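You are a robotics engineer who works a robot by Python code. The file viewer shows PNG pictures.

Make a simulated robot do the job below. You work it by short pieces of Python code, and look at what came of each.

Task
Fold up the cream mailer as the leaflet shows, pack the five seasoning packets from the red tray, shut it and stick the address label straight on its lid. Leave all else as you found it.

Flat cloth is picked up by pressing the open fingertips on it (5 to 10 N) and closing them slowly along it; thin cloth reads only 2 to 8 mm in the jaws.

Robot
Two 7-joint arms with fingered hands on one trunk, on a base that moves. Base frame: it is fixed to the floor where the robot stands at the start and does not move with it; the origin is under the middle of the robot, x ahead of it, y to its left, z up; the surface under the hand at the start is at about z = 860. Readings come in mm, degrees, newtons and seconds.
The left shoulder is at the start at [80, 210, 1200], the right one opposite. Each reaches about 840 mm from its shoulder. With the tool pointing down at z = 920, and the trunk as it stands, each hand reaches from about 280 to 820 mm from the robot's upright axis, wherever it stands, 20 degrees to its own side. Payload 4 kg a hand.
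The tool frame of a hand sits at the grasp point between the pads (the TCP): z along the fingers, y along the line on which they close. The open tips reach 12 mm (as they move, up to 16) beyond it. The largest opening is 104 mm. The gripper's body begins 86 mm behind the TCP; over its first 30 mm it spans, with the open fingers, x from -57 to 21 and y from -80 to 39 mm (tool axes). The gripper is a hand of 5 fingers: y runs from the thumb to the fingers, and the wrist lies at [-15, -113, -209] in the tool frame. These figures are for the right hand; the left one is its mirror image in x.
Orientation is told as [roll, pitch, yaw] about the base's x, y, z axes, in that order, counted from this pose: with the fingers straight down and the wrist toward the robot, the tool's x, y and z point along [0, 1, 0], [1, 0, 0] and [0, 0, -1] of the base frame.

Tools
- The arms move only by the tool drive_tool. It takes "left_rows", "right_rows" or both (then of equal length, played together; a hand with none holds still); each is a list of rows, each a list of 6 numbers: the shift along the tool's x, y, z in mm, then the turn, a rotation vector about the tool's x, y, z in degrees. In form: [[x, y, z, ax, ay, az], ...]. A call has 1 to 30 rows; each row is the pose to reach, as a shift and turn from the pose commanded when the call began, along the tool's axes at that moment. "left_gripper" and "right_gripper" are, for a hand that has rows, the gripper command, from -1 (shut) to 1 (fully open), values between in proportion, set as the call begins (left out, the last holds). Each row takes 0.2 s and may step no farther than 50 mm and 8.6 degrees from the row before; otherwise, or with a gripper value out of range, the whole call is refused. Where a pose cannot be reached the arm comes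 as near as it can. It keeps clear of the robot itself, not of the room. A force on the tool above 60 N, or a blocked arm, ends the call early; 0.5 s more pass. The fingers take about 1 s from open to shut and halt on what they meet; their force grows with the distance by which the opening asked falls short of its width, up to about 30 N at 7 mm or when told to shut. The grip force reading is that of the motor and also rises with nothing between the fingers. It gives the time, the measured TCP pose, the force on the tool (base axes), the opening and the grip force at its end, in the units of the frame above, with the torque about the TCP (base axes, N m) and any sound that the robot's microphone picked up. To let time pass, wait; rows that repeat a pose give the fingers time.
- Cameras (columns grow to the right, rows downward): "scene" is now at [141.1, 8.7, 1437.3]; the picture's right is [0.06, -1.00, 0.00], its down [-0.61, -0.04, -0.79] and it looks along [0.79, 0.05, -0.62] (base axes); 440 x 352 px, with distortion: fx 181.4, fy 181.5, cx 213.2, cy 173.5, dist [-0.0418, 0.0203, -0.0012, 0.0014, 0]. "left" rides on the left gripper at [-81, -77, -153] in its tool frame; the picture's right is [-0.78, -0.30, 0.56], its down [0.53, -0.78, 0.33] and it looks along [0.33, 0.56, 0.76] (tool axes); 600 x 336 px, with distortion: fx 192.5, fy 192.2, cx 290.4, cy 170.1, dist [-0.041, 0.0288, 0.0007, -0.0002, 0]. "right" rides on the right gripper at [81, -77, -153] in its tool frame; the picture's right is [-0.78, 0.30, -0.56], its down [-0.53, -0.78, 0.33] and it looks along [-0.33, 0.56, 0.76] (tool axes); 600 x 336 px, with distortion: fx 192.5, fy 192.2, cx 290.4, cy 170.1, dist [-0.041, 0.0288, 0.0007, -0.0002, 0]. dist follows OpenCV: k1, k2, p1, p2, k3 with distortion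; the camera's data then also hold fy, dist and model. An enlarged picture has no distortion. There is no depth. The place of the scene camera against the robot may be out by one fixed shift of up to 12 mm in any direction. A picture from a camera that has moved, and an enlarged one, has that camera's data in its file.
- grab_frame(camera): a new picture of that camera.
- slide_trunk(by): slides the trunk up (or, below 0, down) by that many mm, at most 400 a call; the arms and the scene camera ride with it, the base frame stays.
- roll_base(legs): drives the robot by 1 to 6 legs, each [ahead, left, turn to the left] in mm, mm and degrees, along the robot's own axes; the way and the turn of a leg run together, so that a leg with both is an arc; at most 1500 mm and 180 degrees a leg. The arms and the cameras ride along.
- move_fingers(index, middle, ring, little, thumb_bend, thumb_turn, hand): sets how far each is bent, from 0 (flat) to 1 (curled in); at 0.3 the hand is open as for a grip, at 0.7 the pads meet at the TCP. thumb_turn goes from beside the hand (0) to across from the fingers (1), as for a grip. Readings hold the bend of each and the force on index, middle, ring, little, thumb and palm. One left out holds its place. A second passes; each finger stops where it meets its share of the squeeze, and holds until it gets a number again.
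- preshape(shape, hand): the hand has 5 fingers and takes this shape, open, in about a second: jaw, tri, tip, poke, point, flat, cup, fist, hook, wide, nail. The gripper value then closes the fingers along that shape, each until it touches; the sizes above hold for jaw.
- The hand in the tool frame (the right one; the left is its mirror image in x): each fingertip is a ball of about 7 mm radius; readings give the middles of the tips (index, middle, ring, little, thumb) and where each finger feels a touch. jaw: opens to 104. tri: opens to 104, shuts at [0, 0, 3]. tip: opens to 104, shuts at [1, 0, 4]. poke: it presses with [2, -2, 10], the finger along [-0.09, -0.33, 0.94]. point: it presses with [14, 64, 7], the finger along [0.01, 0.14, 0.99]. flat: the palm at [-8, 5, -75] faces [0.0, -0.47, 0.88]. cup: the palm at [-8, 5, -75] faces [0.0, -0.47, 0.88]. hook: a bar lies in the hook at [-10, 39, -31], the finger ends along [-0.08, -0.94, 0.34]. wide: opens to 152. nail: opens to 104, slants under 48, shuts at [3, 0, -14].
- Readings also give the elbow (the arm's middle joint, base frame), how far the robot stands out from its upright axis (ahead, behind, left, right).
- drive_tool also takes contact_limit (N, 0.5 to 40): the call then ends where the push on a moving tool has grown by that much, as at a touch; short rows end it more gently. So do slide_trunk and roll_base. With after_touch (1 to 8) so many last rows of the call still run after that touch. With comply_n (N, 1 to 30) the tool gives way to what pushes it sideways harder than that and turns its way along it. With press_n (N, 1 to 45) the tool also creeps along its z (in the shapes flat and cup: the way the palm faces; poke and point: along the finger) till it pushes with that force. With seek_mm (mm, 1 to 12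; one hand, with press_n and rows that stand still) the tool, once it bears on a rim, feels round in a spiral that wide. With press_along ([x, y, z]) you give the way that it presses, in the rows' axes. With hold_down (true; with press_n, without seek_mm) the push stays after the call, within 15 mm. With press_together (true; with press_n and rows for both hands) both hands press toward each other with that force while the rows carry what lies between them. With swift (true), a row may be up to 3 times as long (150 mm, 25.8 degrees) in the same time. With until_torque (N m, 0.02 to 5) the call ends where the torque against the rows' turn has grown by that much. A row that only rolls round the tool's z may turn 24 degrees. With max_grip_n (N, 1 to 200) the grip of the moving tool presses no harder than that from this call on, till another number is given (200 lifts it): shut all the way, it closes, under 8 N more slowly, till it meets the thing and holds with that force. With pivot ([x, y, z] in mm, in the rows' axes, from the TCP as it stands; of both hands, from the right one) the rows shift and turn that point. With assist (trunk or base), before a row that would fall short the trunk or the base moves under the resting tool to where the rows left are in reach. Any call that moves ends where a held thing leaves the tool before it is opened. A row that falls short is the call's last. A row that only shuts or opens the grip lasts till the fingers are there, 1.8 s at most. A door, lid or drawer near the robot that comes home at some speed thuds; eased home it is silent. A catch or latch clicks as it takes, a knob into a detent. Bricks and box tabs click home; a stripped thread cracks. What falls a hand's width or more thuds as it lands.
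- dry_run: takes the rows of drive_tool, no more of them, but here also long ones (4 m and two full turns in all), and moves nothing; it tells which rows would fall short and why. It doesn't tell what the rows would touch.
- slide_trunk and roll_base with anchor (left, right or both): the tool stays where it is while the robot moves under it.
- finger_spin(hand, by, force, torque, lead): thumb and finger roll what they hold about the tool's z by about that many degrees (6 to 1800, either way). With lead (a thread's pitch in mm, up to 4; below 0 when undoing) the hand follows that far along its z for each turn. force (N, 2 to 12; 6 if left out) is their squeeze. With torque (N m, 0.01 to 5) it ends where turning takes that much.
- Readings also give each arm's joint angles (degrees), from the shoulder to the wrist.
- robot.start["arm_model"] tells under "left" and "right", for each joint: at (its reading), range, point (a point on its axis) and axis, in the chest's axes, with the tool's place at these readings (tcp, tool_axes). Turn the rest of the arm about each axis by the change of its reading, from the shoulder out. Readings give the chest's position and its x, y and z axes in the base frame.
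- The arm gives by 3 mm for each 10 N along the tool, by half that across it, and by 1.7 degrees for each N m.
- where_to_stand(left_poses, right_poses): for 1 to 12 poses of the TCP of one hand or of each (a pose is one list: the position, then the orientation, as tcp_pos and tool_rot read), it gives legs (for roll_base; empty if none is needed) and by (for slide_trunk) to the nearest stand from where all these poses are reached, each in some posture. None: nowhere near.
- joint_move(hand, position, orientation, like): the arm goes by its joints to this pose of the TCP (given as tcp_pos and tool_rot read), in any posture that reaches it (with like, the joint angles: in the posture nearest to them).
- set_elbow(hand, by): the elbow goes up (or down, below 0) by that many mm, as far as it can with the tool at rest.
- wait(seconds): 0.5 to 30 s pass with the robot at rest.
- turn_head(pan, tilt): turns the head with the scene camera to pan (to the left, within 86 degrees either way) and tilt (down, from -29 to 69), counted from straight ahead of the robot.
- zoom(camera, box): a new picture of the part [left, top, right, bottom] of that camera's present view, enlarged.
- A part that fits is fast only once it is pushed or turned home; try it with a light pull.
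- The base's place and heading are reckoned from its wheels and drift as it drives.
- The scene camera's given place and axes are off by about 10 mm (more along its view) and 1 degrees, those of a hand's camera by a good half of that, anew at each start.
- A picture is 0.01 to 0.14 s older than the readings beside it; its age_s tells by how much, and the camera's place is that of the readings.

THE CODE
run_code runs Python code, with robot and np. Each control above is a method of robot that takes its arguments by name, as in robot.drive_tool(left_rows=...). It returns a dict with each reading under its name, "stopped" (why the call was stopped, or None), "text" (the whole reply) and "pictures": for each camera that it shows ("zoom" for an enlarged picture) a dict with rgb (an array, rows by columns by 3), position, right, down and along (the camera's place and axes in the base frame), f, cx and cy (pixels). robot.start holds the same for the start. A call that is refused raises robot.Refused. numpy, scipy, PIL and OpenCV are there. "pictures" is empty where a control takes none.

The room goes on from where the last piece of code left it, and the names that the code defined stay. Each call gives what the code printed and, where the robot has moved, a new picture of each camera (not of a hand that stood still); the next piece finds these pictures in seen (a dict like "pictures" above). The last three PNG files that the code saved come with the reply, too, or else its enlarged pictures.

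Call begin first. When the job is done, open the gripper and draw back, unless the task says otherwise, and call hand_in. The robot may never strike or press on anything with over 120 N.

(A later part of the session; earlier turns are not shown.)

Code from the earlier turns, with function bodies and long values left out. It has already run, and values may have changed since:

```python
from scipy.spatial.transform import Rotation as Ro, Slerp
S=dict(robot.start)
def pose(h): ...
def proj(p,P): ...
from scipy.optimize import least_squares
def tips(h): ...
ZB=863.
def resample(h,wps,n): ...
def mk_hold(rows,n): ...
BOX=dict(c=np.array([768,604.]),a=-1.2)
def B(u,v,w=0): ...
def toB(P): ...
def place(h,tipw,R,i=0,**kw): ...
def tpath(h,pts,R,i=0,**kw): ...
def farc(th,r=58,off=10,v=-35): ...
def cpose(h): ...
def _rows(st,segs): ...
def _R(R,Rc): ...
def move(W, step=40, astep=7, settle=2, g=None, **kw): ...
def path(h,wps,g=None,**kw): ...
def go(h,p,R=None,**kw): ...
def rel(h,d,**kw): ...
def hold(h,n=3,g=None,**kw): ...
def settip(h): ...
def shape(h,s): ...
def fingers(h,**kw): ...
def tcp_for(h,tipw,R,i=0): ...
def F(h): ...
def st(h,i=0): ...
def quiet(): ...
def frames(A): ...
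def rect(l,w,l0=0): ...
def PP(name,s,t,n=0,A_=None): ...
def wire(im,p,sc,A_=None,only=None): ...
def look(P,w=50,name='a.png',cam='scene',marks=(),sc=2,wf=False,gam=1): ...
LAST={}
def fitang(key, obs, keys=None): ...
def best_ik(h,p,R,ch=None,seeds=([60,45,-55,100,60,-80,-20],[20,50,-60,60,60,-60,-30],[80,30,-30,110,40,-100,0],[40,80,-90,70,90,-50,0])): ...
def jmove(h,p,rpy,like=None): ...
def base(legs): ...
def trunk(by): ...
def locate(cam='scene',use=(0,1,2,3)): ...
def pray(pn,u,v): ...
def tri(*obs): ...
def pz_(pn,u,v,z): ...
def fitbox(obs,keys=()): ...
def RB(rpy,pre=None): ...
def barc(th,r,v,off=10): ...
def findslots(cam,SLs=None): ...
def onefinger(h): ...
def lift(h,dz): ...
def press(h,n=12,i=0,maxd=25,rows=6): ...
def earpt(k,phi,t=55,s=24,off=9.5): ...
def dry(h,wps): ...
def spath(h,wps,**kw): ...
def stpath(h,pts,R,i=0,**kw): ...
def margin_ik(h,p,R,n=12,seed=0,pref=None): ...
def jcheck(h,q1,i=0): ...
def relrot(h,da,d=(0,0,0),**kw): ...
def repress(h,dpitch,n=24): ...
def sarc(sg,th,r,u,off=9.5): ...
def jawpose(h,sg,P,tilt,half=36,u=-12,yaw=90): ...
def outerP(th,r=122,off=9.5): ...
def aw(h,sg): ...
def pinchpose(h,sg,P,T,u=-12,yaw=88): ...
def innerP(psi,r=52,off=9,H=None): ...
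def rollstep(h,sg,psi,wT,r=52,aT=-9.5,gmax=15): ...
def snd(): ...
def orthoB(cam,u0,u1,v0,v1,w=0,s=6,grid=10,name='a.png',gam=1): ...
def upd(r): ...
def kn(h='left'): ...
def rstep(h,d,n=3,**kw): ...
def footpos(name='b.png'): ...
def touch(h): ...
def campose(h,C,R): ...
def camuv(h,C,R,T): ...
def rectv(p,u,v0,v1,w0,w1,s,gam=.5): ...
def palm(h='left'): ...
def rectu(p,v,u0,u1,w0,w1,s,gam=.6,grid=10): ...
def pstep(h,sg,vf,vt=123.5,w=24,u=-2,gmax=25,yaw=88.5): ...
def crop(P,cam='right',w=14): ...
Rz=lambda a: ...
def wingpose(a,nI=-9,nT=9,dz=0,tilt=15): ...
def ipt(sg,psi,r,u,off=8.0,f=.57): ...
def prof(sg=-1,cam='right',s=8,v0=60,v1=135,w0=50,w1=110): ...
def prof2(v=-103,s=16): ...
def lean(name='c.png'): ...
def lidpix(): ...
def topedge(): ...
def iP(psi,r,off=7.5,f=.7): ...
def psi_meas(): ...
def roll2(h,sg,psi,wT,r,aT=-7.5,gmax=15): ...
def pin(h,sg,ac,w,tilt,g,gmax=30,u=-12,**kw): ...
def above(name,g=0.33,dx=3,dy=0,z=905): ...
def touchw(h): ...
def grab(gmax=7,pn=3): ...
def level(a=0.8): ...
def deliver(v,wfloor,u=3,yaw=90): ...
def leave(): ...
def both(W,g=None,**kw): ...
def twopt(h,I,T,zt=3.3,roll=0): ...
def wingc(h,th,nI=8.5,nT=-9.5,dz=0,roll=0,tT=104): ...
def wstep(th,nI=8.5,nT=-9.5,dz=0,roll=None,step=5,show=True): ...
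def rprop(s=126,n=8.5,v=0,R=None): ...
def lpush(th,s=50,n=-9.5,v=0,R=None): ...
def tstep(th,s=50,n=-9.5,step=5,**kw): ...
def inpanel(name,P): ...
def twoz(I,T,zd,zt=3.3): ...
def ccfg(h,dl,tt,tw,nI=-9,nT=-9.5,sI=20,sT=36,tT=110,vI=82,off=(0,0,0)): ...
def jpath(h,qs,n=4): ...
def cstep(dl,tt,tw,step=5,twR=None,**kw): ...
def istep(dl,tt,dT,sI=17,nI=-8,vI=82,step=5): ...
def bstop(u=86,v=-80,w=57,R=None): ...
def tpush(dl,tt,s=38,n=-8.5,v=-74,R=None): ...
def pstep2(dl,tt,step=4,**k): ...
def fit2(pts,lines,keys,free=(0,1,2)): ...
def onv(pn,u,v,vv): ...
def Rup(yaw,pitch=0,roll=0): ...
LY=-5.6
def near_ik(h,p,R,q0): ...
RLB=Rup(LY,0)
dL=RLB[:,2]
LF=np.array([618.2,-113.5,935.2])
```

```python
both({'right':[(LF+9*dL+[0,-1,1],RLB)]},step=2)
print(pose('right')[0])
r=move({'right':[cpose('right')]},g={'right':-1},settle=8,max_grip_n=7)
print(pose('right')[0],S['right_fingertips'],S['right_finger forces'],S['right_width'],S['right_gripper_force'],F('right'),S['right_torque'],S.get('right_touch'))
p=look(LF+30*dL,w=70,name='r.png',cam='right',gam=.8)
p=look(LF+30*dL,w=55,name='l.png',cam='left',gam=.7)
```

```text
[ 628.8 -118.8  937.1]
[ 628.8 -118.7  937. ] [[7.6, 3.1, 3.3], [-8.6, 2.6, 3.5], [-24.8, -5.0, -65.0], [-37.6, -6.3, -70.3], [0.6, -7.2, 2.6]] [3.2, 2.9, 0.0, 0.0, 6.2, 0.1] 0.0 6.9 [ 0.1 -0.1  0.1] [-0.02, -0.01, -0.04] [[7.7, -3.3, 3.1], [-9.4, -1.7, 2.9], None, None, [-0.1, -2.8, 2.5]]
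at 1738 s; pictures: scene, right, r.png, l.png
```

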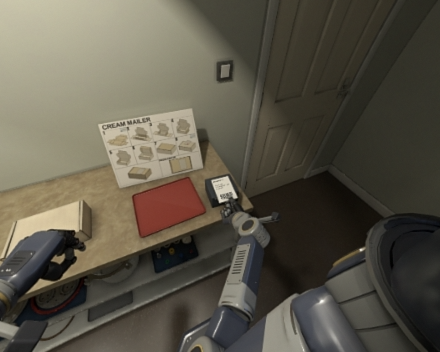

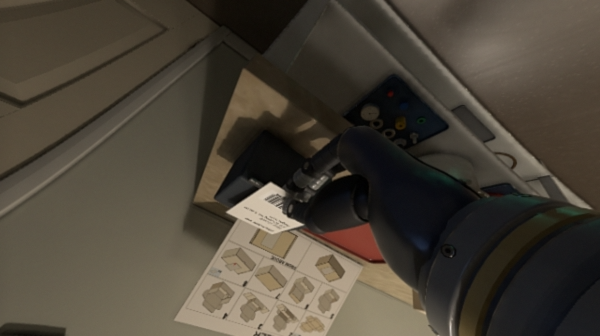

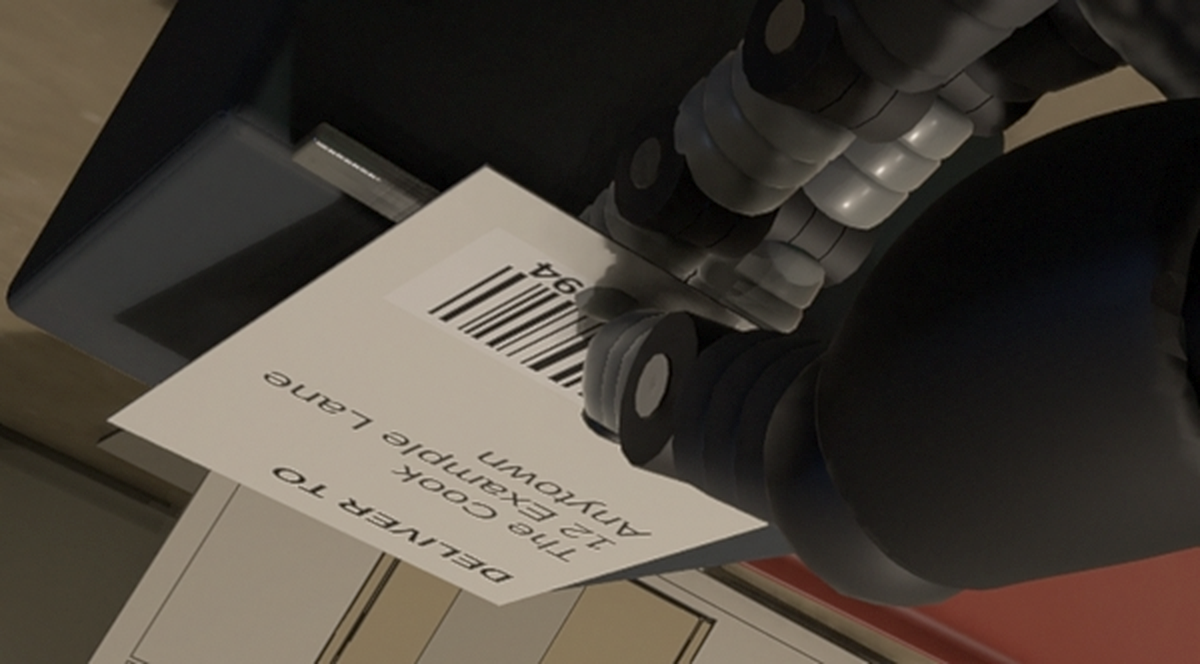

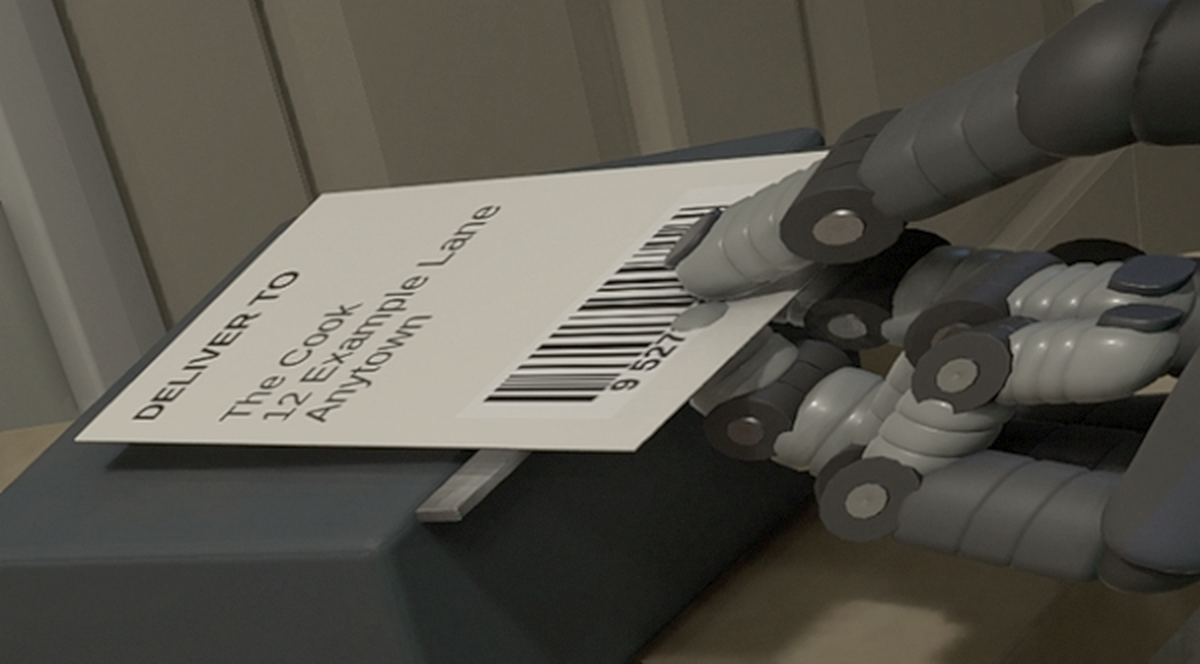

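```python
p,R=cpose('right')
both({'right':[(p+[0,0,10],R)]},step=3); print(F('right'),S['right_finger forces'])
both({'right':[(p+[-5,0,70],R)]},step=8); print(F('right'),S['right_finger forces'],S['right_joint angles'])
p,R=pose('right'); c=p+R@[0,-5,45]
q=look(c,w=40,name='a.png')
q=look(c,w=80,name='r.png',cam='right',gam=.8)
q=look(c,w=55,name='l.png',cam='left',gam=.7)
```

```text
[-0.1  0.1  0.2] [3.2, 3.0, 0.0, 0.0, 6.1, 0.1]
[-0.8 -0.2  0.3] [3.2, 2.8, 0.0, 0.0, 6.2, 0.1] [-78.0, 44.4, 120.7, 114.4, 6.8, -53.7, 120.6]
at 1741 s; pictures: scene, right, a.png, r.png, l.png
```

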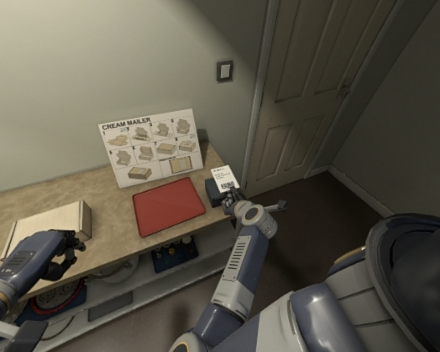

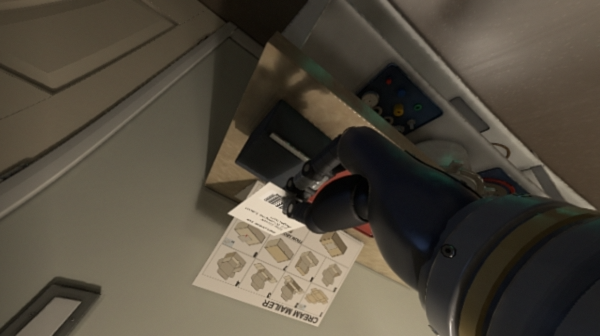

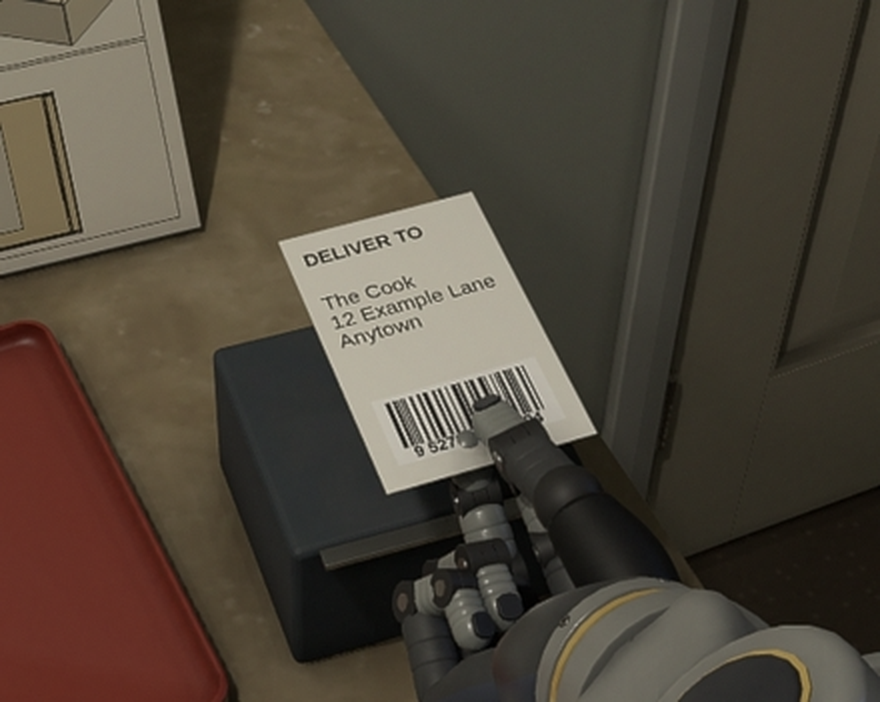

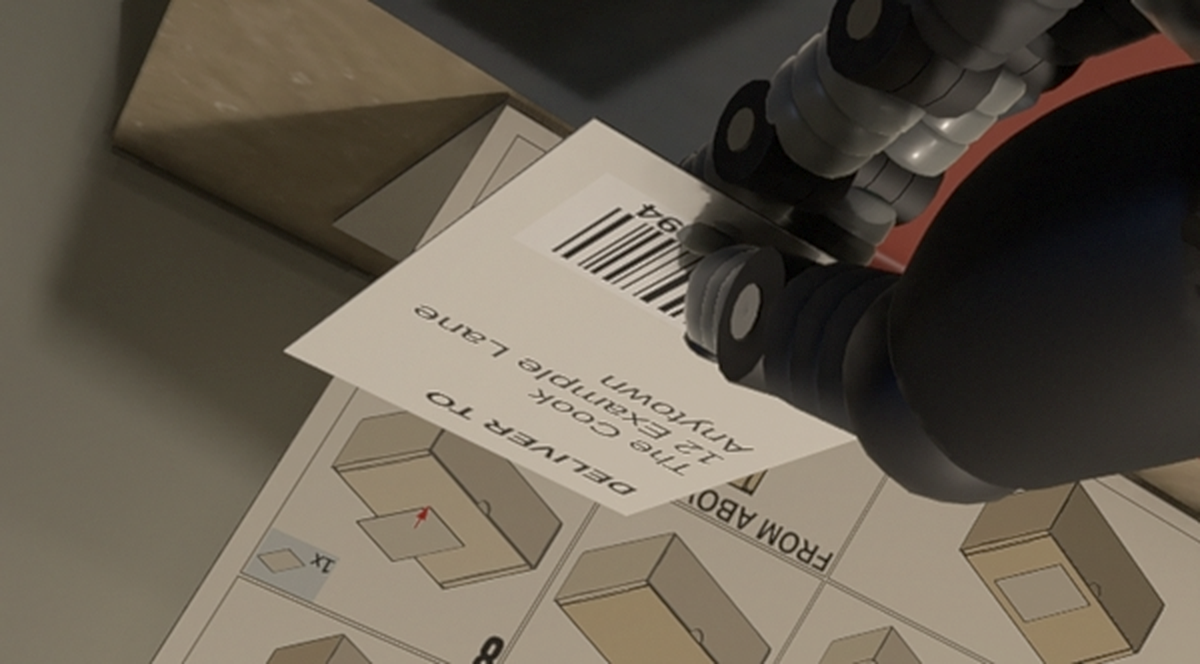

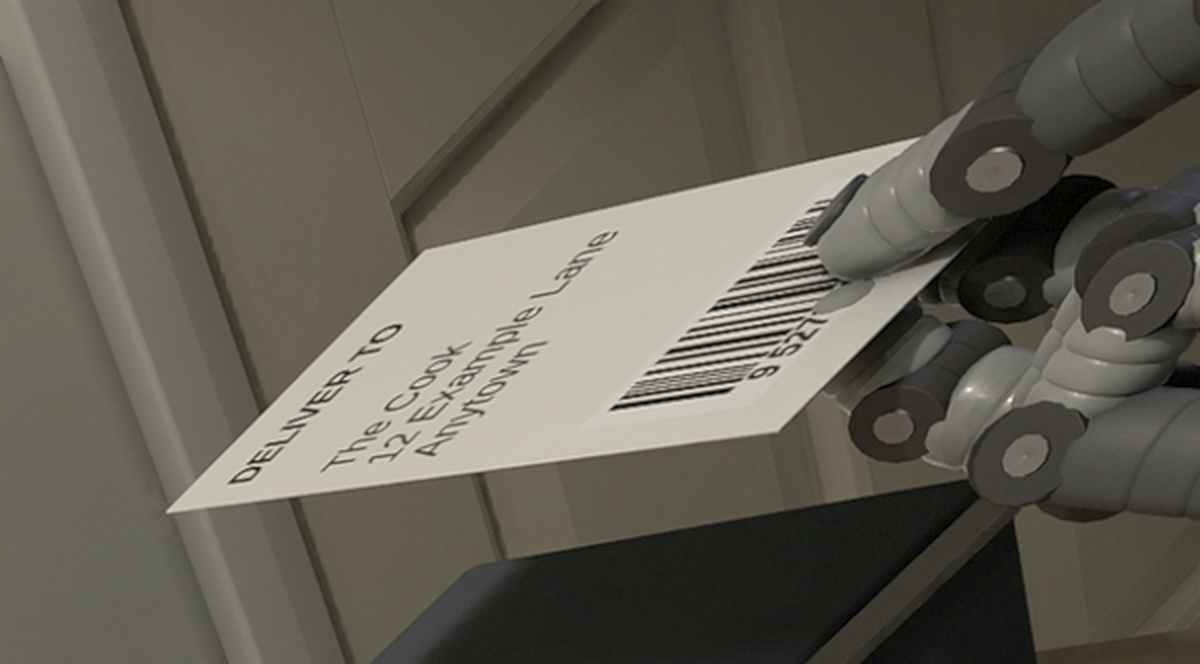

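```python
LC={'FL':(-57,38.4),'FR':(-57,-38.4),'BL':(57,38.4),'BR':(57,-38.4)}
LAB={'t':np.array([0,-5,47.]),'r':np.zeros(3)}   # centre in tool frame; yaw,pitch,roll against the palm-up attitude
M_UP=np.c_[[0,-1,0],[0,0,-1],[1,0,0]].astype(float)
def labpose(pR=None,z=None):
    p,R=pR or pose('right'); t=LAB['t'] if z is None else z[:3]; r=LAB['r'] if z is None else z[3:]
    return p+R@t, R@M_UP.T@Ro.from_euler('ZYX',r,degrees=True).as_matrix()
def labpt(k,pR=None,z=None):
    c,Q=labpose(pR,z); a=LC[k] if isinstance(k,str) else k; return c+Q@[a[0],a[1],0]
def fitlab(obs):
    def f(z):
        r=[]
        for pn,k,u,v in obs:
            q=LAST[pn]; r+=list((proj(q,labpt(k,None,z))[0]+.5)*q['sc']-.5-[u,v])
        return r
    s=least_squares(f,np.r_[LAB['t'],LAB['r']]); LAB['t']=s.x[:3]; LAB['r']=s.x[3:]; print(LAB,np.array(f(s.x)))
fitlab([('r','FR',595,118),('r','BR',284,350),('r','BL',626,516),('r','FL',905,272)][:3]+[('a','FL',387,493),('a','FR',597,432),('a','BL',279,241),('a','BR',472,192),('l','FL',779,432),('l','BL',167,513),('l','BR',425,250)])
for k,o in (('FL',(('a',387,493),('l',779,432))),('BL',(('a',279,241),('l',167,513),('r',626,516))),('BR',(('a',472,192),('l',425,250),('r',284,350))),('FR',(('a',597,432),('r',595,118)))): print(k,tri(*o),labpt(k))
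upd(robot.wait(seconds=8))
q=look(c,w=80,name='r.png',cam='right',gam=.8)
```

```text
{'t': array([-4.5, -8.9, 46.9]), 'r': array([ 0.6, -5.5, -1.1])} [-8.1 -0.7 -5.8  0.8  0.4  3.1 -7.   7.9 -5.5  8.7 -5.1  9.4 -3.4  9.  -4.  -2.2 -0.7  0.1  3.6 -0.8]
FL (array([ 619.8,  -78. , 1007.2]), np.float64(0.7)) [ 616.7  -73.4 1009.9]
BL (array([ 731. ,  -84.9, 1021. ]), np.float64(2.3)) [ 729.7  -83.4 1020.9]
BR (array([ 724.4, -160.6, 1022.3]), np.float64(2.4)) [ 722.9 -159.9 1021.9]
FR (array([ 609.2, -150.6, 1012.8]), np.float64(2.1)) [ 609.8 -149.9 1011. ]
at 1749 s; pictures: scene, right, r.png
```

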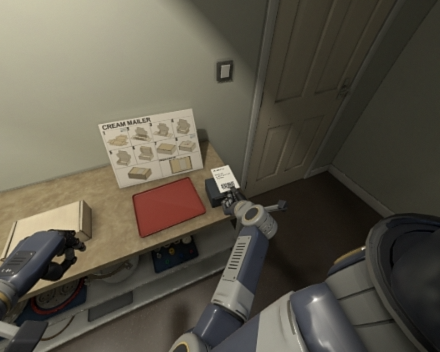

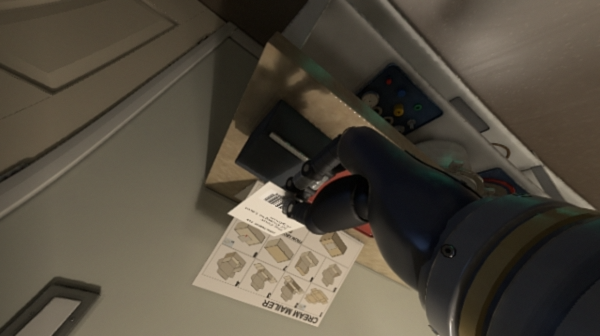

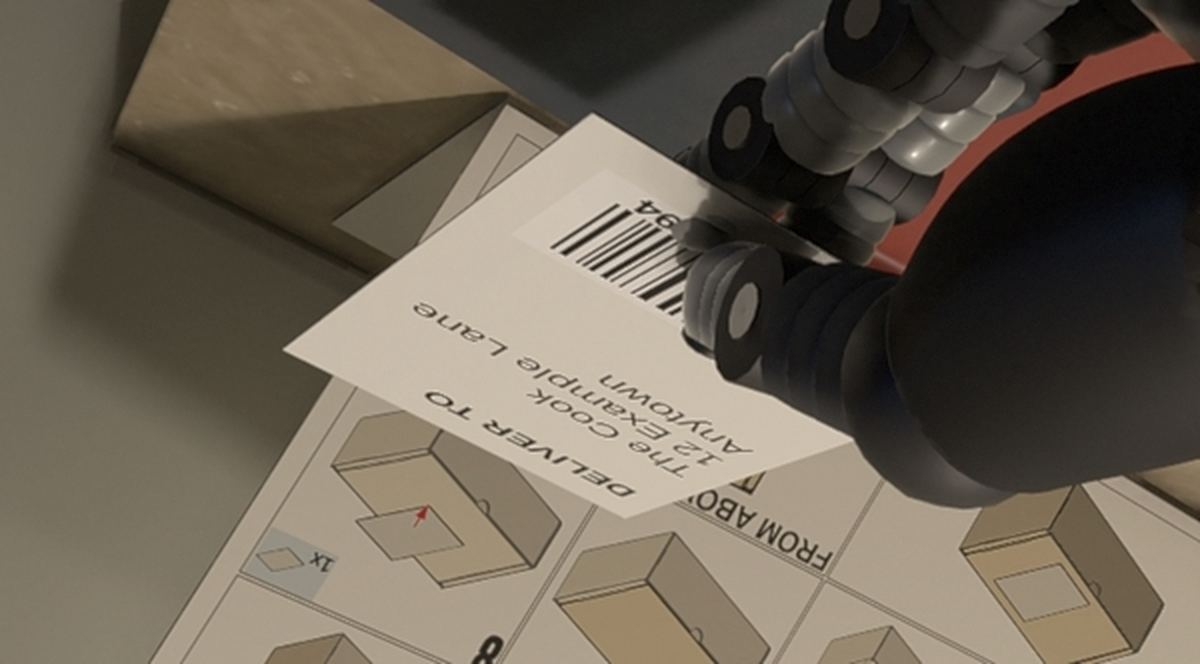

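```python
bx=np.array(S['robot x, y, heading'][:2]); 
for rel_ in ((546,-120),(520,-160),(560,-200)):
    P=np.r_[bx+rel_,958.]
    print(rel_,dry('right',[(P+[0,0,60],Rup(1,19)),(P,Rup(1,19)),(P+[-50,0,-5],Rup(1,19))]))
base([[0,510,0],[85,0,0]])
upd(robot.turn_head(pan=-10,tilt=48))
q=look(B(0,0,70),w=50,name='a.png')
print(pose('right')[0],tips('left')[0])
```

```text
(546, -120) True
(520, -160) True
(560, -200) True
[198.5, 654.5, 1.1] None
[ 701.   391.6 1007.5] [ 602.3  835.8 1113.5]
at 1755 s; pictures: scene, right, left, a.png
```

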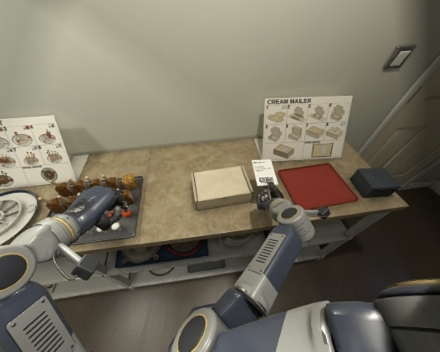

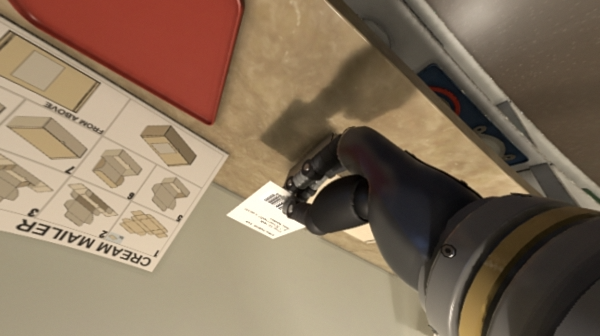

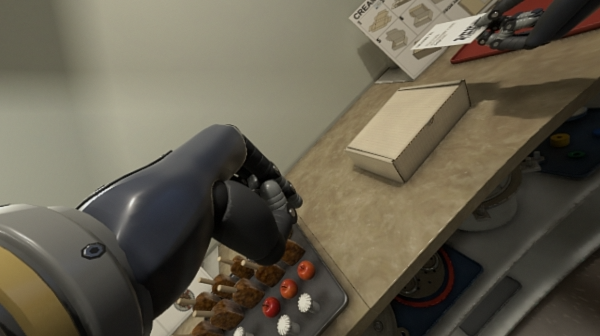

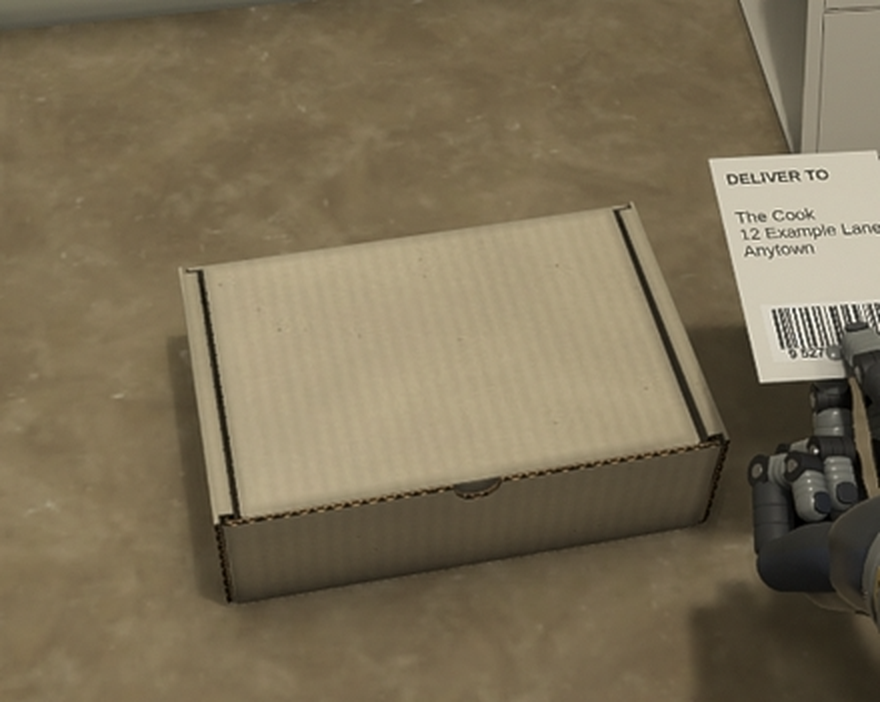

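```python
fit2([('a','sL',71,-76,-1.5,216,519),('a','sR',71,-76,-1.5,727,440),('a','sL',71,76,-1.5,179,268),('a','sR',71,76,-1.5,633,204),('a','sL',0,-76,-1.5,228,602),('a','sR',0,-76,-1.5,707,521)],[],[])
LID=70.
def labtarget(uf=57,vc=-19.6,hf=20,pitch=13.5,yaw=0,roll=0):
    # far edge middle at (uf,vc,LID+hf)
    Q=Ro.from_euler('ZYX',[BOX['a']+yaw,pitch,roll],degrees=True).as_matrix()
    c=B(uf,vc,LID+hf)-Q@[57,0,0]
    R=Q@Ro.from_euler('ZYX',LAB['r'],degrees=True).as_matrix().T@M_UP
    return c-R@LAB['t'],R
w1=labtarget(hf=45); print(w1[0])
both({'right':[(np.r_[w1[0][:2],1015],Rup(0,8)),labtarget(hf=25)]},step=15)
print(S['right_joint angles'],S['right_elbow'],S['right_finger forces'])
RLP=RB([0,-22,-55])
both({'left':[tcp_for('left',B(0,150,220),RLP,0),tcp_for('left',B(45,70,150),RLP,0)]},step=20)
q=look(B(0,-10,80),w=42,name='a.png')
q=look(B(0,-20,80),w=110,name='r.png',cam='right',gam=.8)
q=look(B(0,-20,80),w=130,name='l.png',cam='left',gam=.8)
```

```text
BOX [793.9 544.9] 1.48 {} res [ 0.4  1.8  0.1 -0.9  2.4 -1.  -1.  -0.9  1.  -0.3 -2.9  1.8]
[748.8 520.2 998.1]
[-69.8, 68.0, 108.5, 99.5, -38.9, -51.4, 132.8] [354.9, 714.5, 1215.2] [3.2, 3.1, 0.0, 0.1, 6.4, 0.1]
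at 1763 s; pictures: scene, right, left, a.png, r.png, l.png
```

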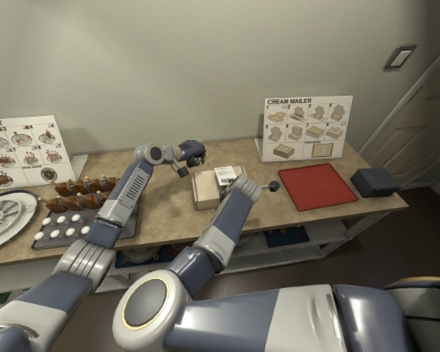

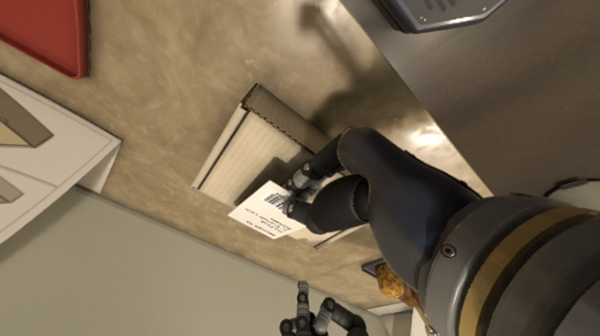

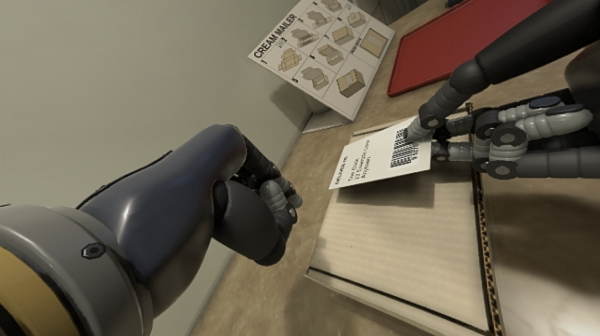

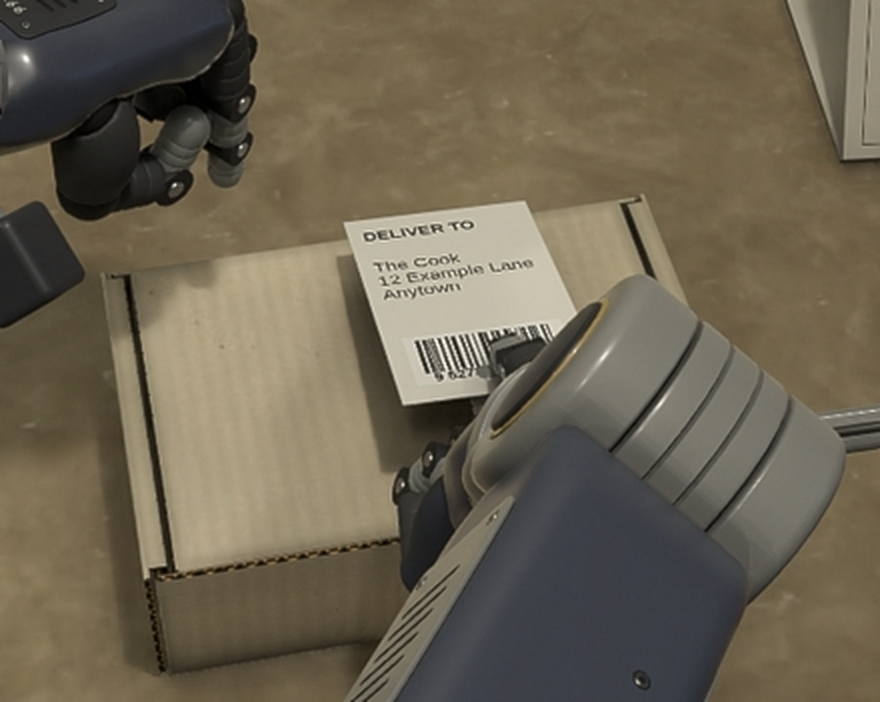

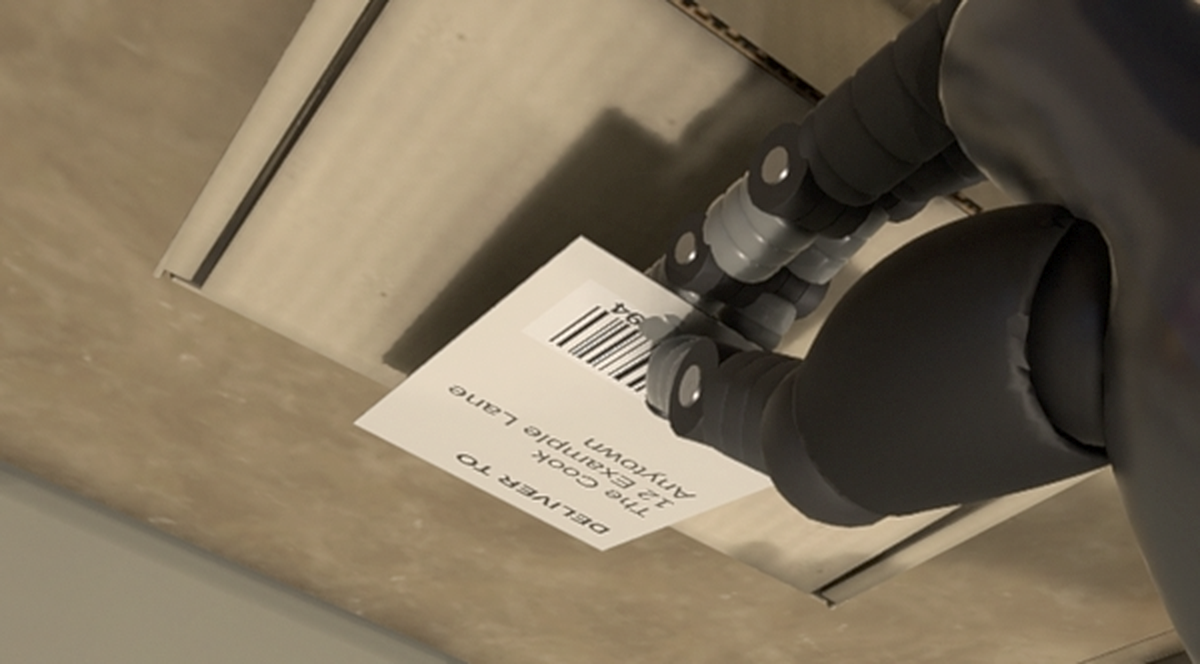

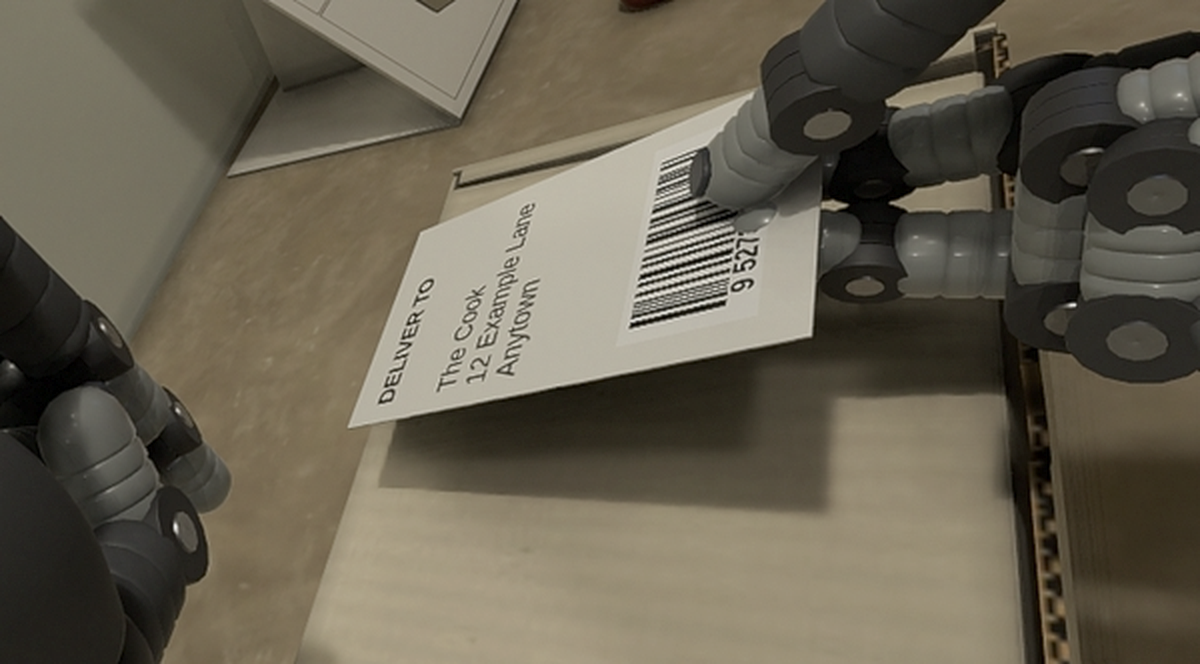

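```python
T_={'BL':tri(('a',344,222),('r',602,550),('l',348,427)),'BR':tri(('a',525,201),('r',354,424),('l',420,231)),'FL':tri(('a',403,405),('l',812,337)),
'boxBR':tri(('a',646,194),('r',155,275),('l',454,168)),'boxBL':tri(('a',101,272),('r',833,606))}
for k,v in T_.items(): print(k,toB(v[0]).round(1),v[1], toB(labpt(k)).round(1) if k in LC else '')
print('boxFL',toB(pz_('a',143,574,ZB+69.5)),'boxFR',toB(pz_('l',995,23,ZB+69.5)))
print('lid front edge',toB(pz_('l',1020,560,ZB+66)),toB(pz_('l',995,180,ZB+66)))
for pn,k,u,v in (('a','BL',344,222),('a','BR',525,201),('a','FL',403,405),('l','BL',348,427),('l','BR',420,231),('l','FL',812,337),('r','BL',602,550),('r','BR',354,424),('r','FR',581,235)):
    print(pn,k,toB(pz_(pn,u,v,labpt(k)[2])).round(1))
print(toB(tips('right')).round(0))
```

```text
BL [56.1 19.5 98.9] 1.9 [55.5 18.6 94.6]
BR [ 55.9 -56.3  97. ] 2.0 [ 55.1 -58.2  94.6]
FL [-55.4  17.9 120.2] 1.1 [-55.3  19.2 121.4]
boxBR [  72.5 -115.4   72. ] 2.6 
boxBL [ 72.8 119.7  70.1] 2.0 
boxFL [-75.4 118.8  69.5] boxFR [ -78.6 -116.9   69.5]
lid front edge [-75.8  31.9  66. ] [-76.2 -64.6  66. ]
a BL [62.1 17.4 94.6]
a BR [ 59.6 -58.8  94.6]
a FL [-55.1  17.5 121.4]
l BL [60.2 17.  94.6]
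l BR [ 58.6 -58.9  94.6]
l FL [-56.6  20.  121.4]
r BL [59.9 23.2 94.6]
r BR [ 56.7 -54.6  94.6]
r FR [-59.5 -56.9 121.4]
[[ -45.  -33.  110.]
 [ -44.  -15.  111.]
 [-108.    3.  141.]
 [-112.   15.  144.]
 [ -43.  -24.  121.]]
at 1763 s; pictures: none, as the robot has not moved
```

```python
both({'right':[labtarget(uf=57,vc=-18.8,hf=4,pitch=15.5,yaw=-.4)]},step=4,astep=3)
print(F('right'),S['right_finger forces'],toB(tips('right'))[[0,1,4]].round(0),[toB(labpt(k)).round(1) for k in LC])
both({'left':[tcp_for('left',B(45,45,125),RLP,0)]},step=15)
q=look(B(0,-10,80),w=42,name='a.png')
q=look(B(0,-20,80),w=110,name='r.png',cam='right',gam=.8)
q=look(B(-10,-20,80),w=150,name='l.png',cam='left',gam=.8)
```

```text
[-0.  -0.3 -0.2] [3.1, 3.7, 0.1, 0.0, 6.9, 0.0] [[-43. -32.  92.]
 [-43. -15.  93.]
 [-41. -24. 104.]] [array([-53.4,  19.4, 104.3]), array([-53.7, -57.4, 104. ]), array([56.4, 19.1, 73.8]), array([ 56.1, -57.7,  73.5])]
at 1766 s; pictures: scene, right, left, a.png, r.png, l.png
```

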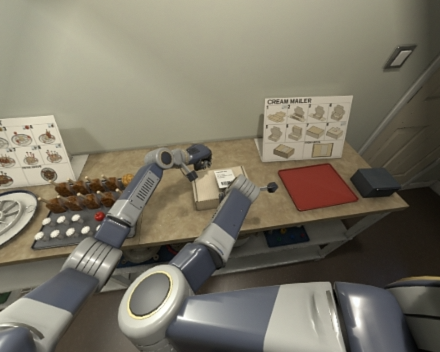

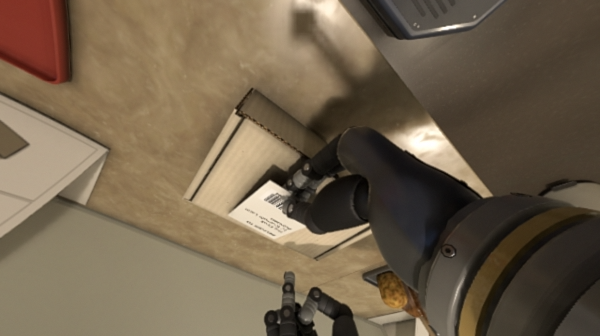

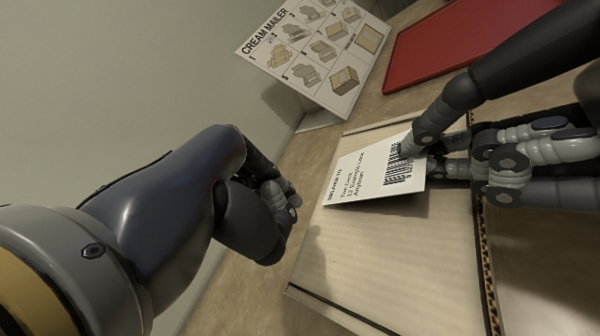

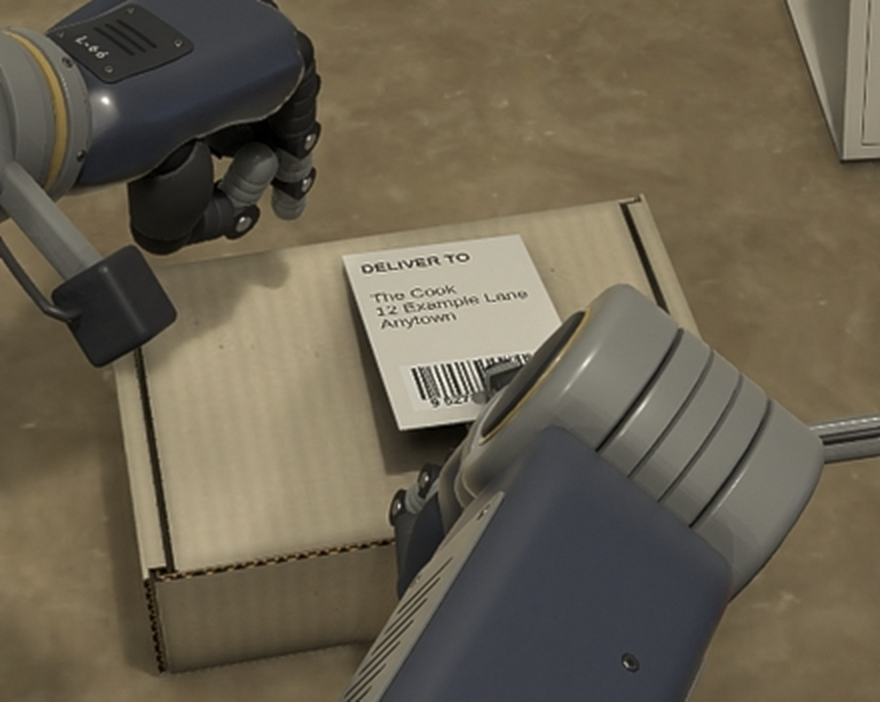

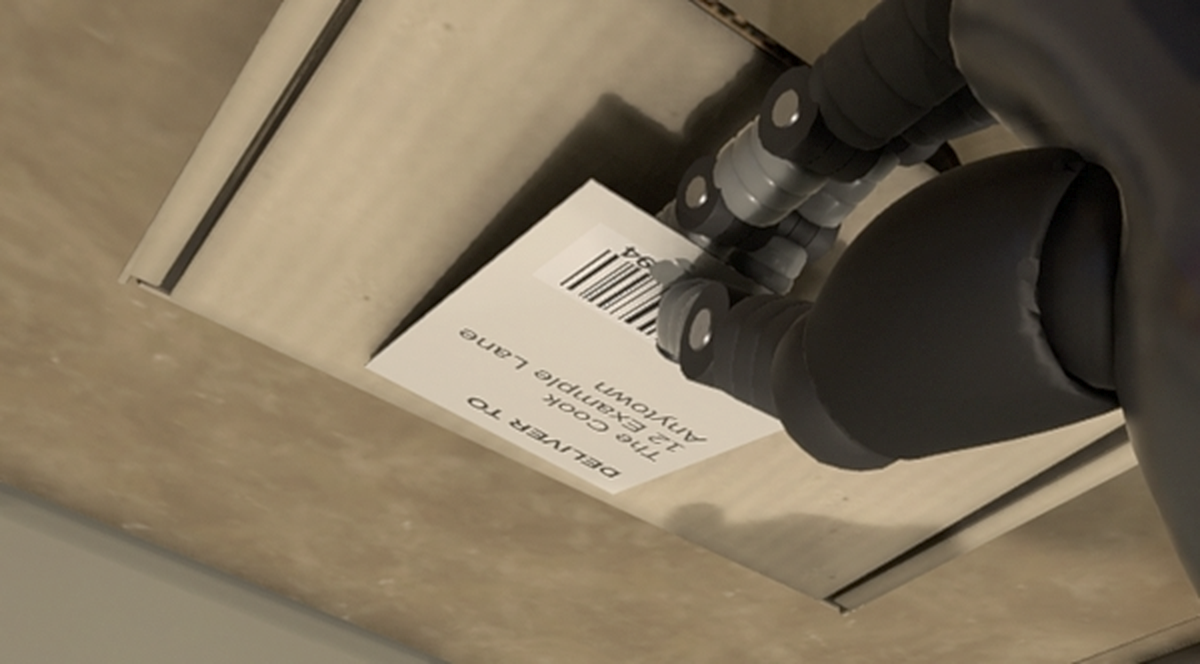

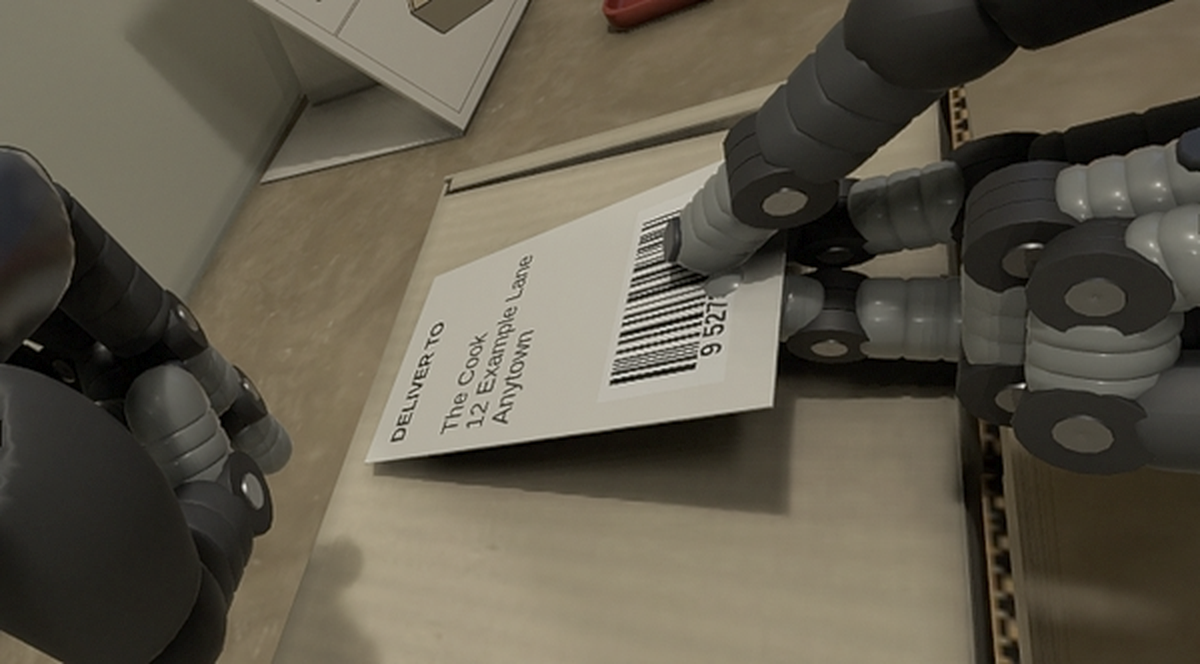

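```python
zl=ZB+74.5; zb=ZB+70.5
for pn,lab,box in (('a',((342,256),(519,235)),((101,272),(646,194))),('r',((613,494),(367,367)),((845,614),(120,283)))):
    L_=[toB(pz_(pn,*x,zl)) for x in lab]; Bx=[toB(pz_(pn,*x,zb)) for x in box]
    ang=lambda P:np.degrees(np.arctan2(-(P[0][0]-P[1][0]),P[0][1]-P[1][1]))
    print(pn,'label',np.round(L_,1).tolist(),round(ang(L_),2),'box',np.round(Bx,1).tolist(),round(ang(Bx),2),'centre off v',(L_[0][1]+L_[1][1])/2-(Bx[0][1]+Bx[1][1])/2,'u gap',(Bx[0][0]+Bx[1][0])/2-(L_[0][0]+L_[1][0])/2)
print(toB(tri(('a',342,256),('r',613,494),('l',366,462))[0]),toB(tri(('a',519,235),('r',367,367),('l',436,277))[0]),toB(tri(('a',400,430),('l',773,406))[0]))
```

```text
a label [[61.4, 18.3, 74.5], [59.0, -57.7, 74.5]] -1.8 box [[75.2, 118.9, 70.5], [75.6, -118.9, 70.5]] 0.11 centre off v -19.699345509236725 u gap 15.153222594566913
r label [[60.8, 23.8, 74.5], [56.5, -53.6, 74.5]] -3.16 box [[71.7, 120.0, 70.5], [73.6, -112.7, 70.5]] 0.48 centre off v -18.544800225554404 u gap 13.98907703916258
[55.8 20.  79.1] [ 55.4 -55.2  76.8] [-53.6  18.2 103.1]
at 1766 s; pictures: none, as the robot has not moved
```

```python
both({'right':[labtarget(uf=57,vc=-18.8,hf=-2.5,pitch=15.5,yaw=-.4,roll=-1.7)]},step=2,astep=2)
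print(F('right'),S['right_finger forces'],toB(tips('right'))[[0,1,4]].round(0),[toB(labpt(k)).round(1) for k in LC])
both({'left':[tcp_for('left',B(46,-19,112),RLP,0),tcp_for('left',B(46,-19,90),RLP,0)]},step=10)
print(toB(tips('left')).round(0))
q=look(B(0,-10,80),w=42,name='a.png')
q=look(B(20,-20,80),w=90,name='r.png',cam='right',gam=.8)
q=look(B(-10,-20,80),w=170,name='l.png',cam='left',gam=.8)
```

```text
[-2.4 -1.3 10.9] [3.6, 15.6, 0.1, 0.0, 8.5, 0.1] [[-41. -32.  90.]
 [-40. -13.  94.]
 [-37. -22. 102.]] [array([-51.7,  20.6, 100.3]), array([-51.2, -56.2, 102.7]), array([58. , 20.3, 69.4]), array([ 58.5, -56.5,  71.8])]
[[ 47. -19.  89.]
 [ 44.   6. 135.]
 [ 54.  19. 141.]
 [ 61.  28. 146.]
 [ 32.  -6. 130.]]
at 1770 s; pictures: scene, right, left, a.png, r.png, l.png
```

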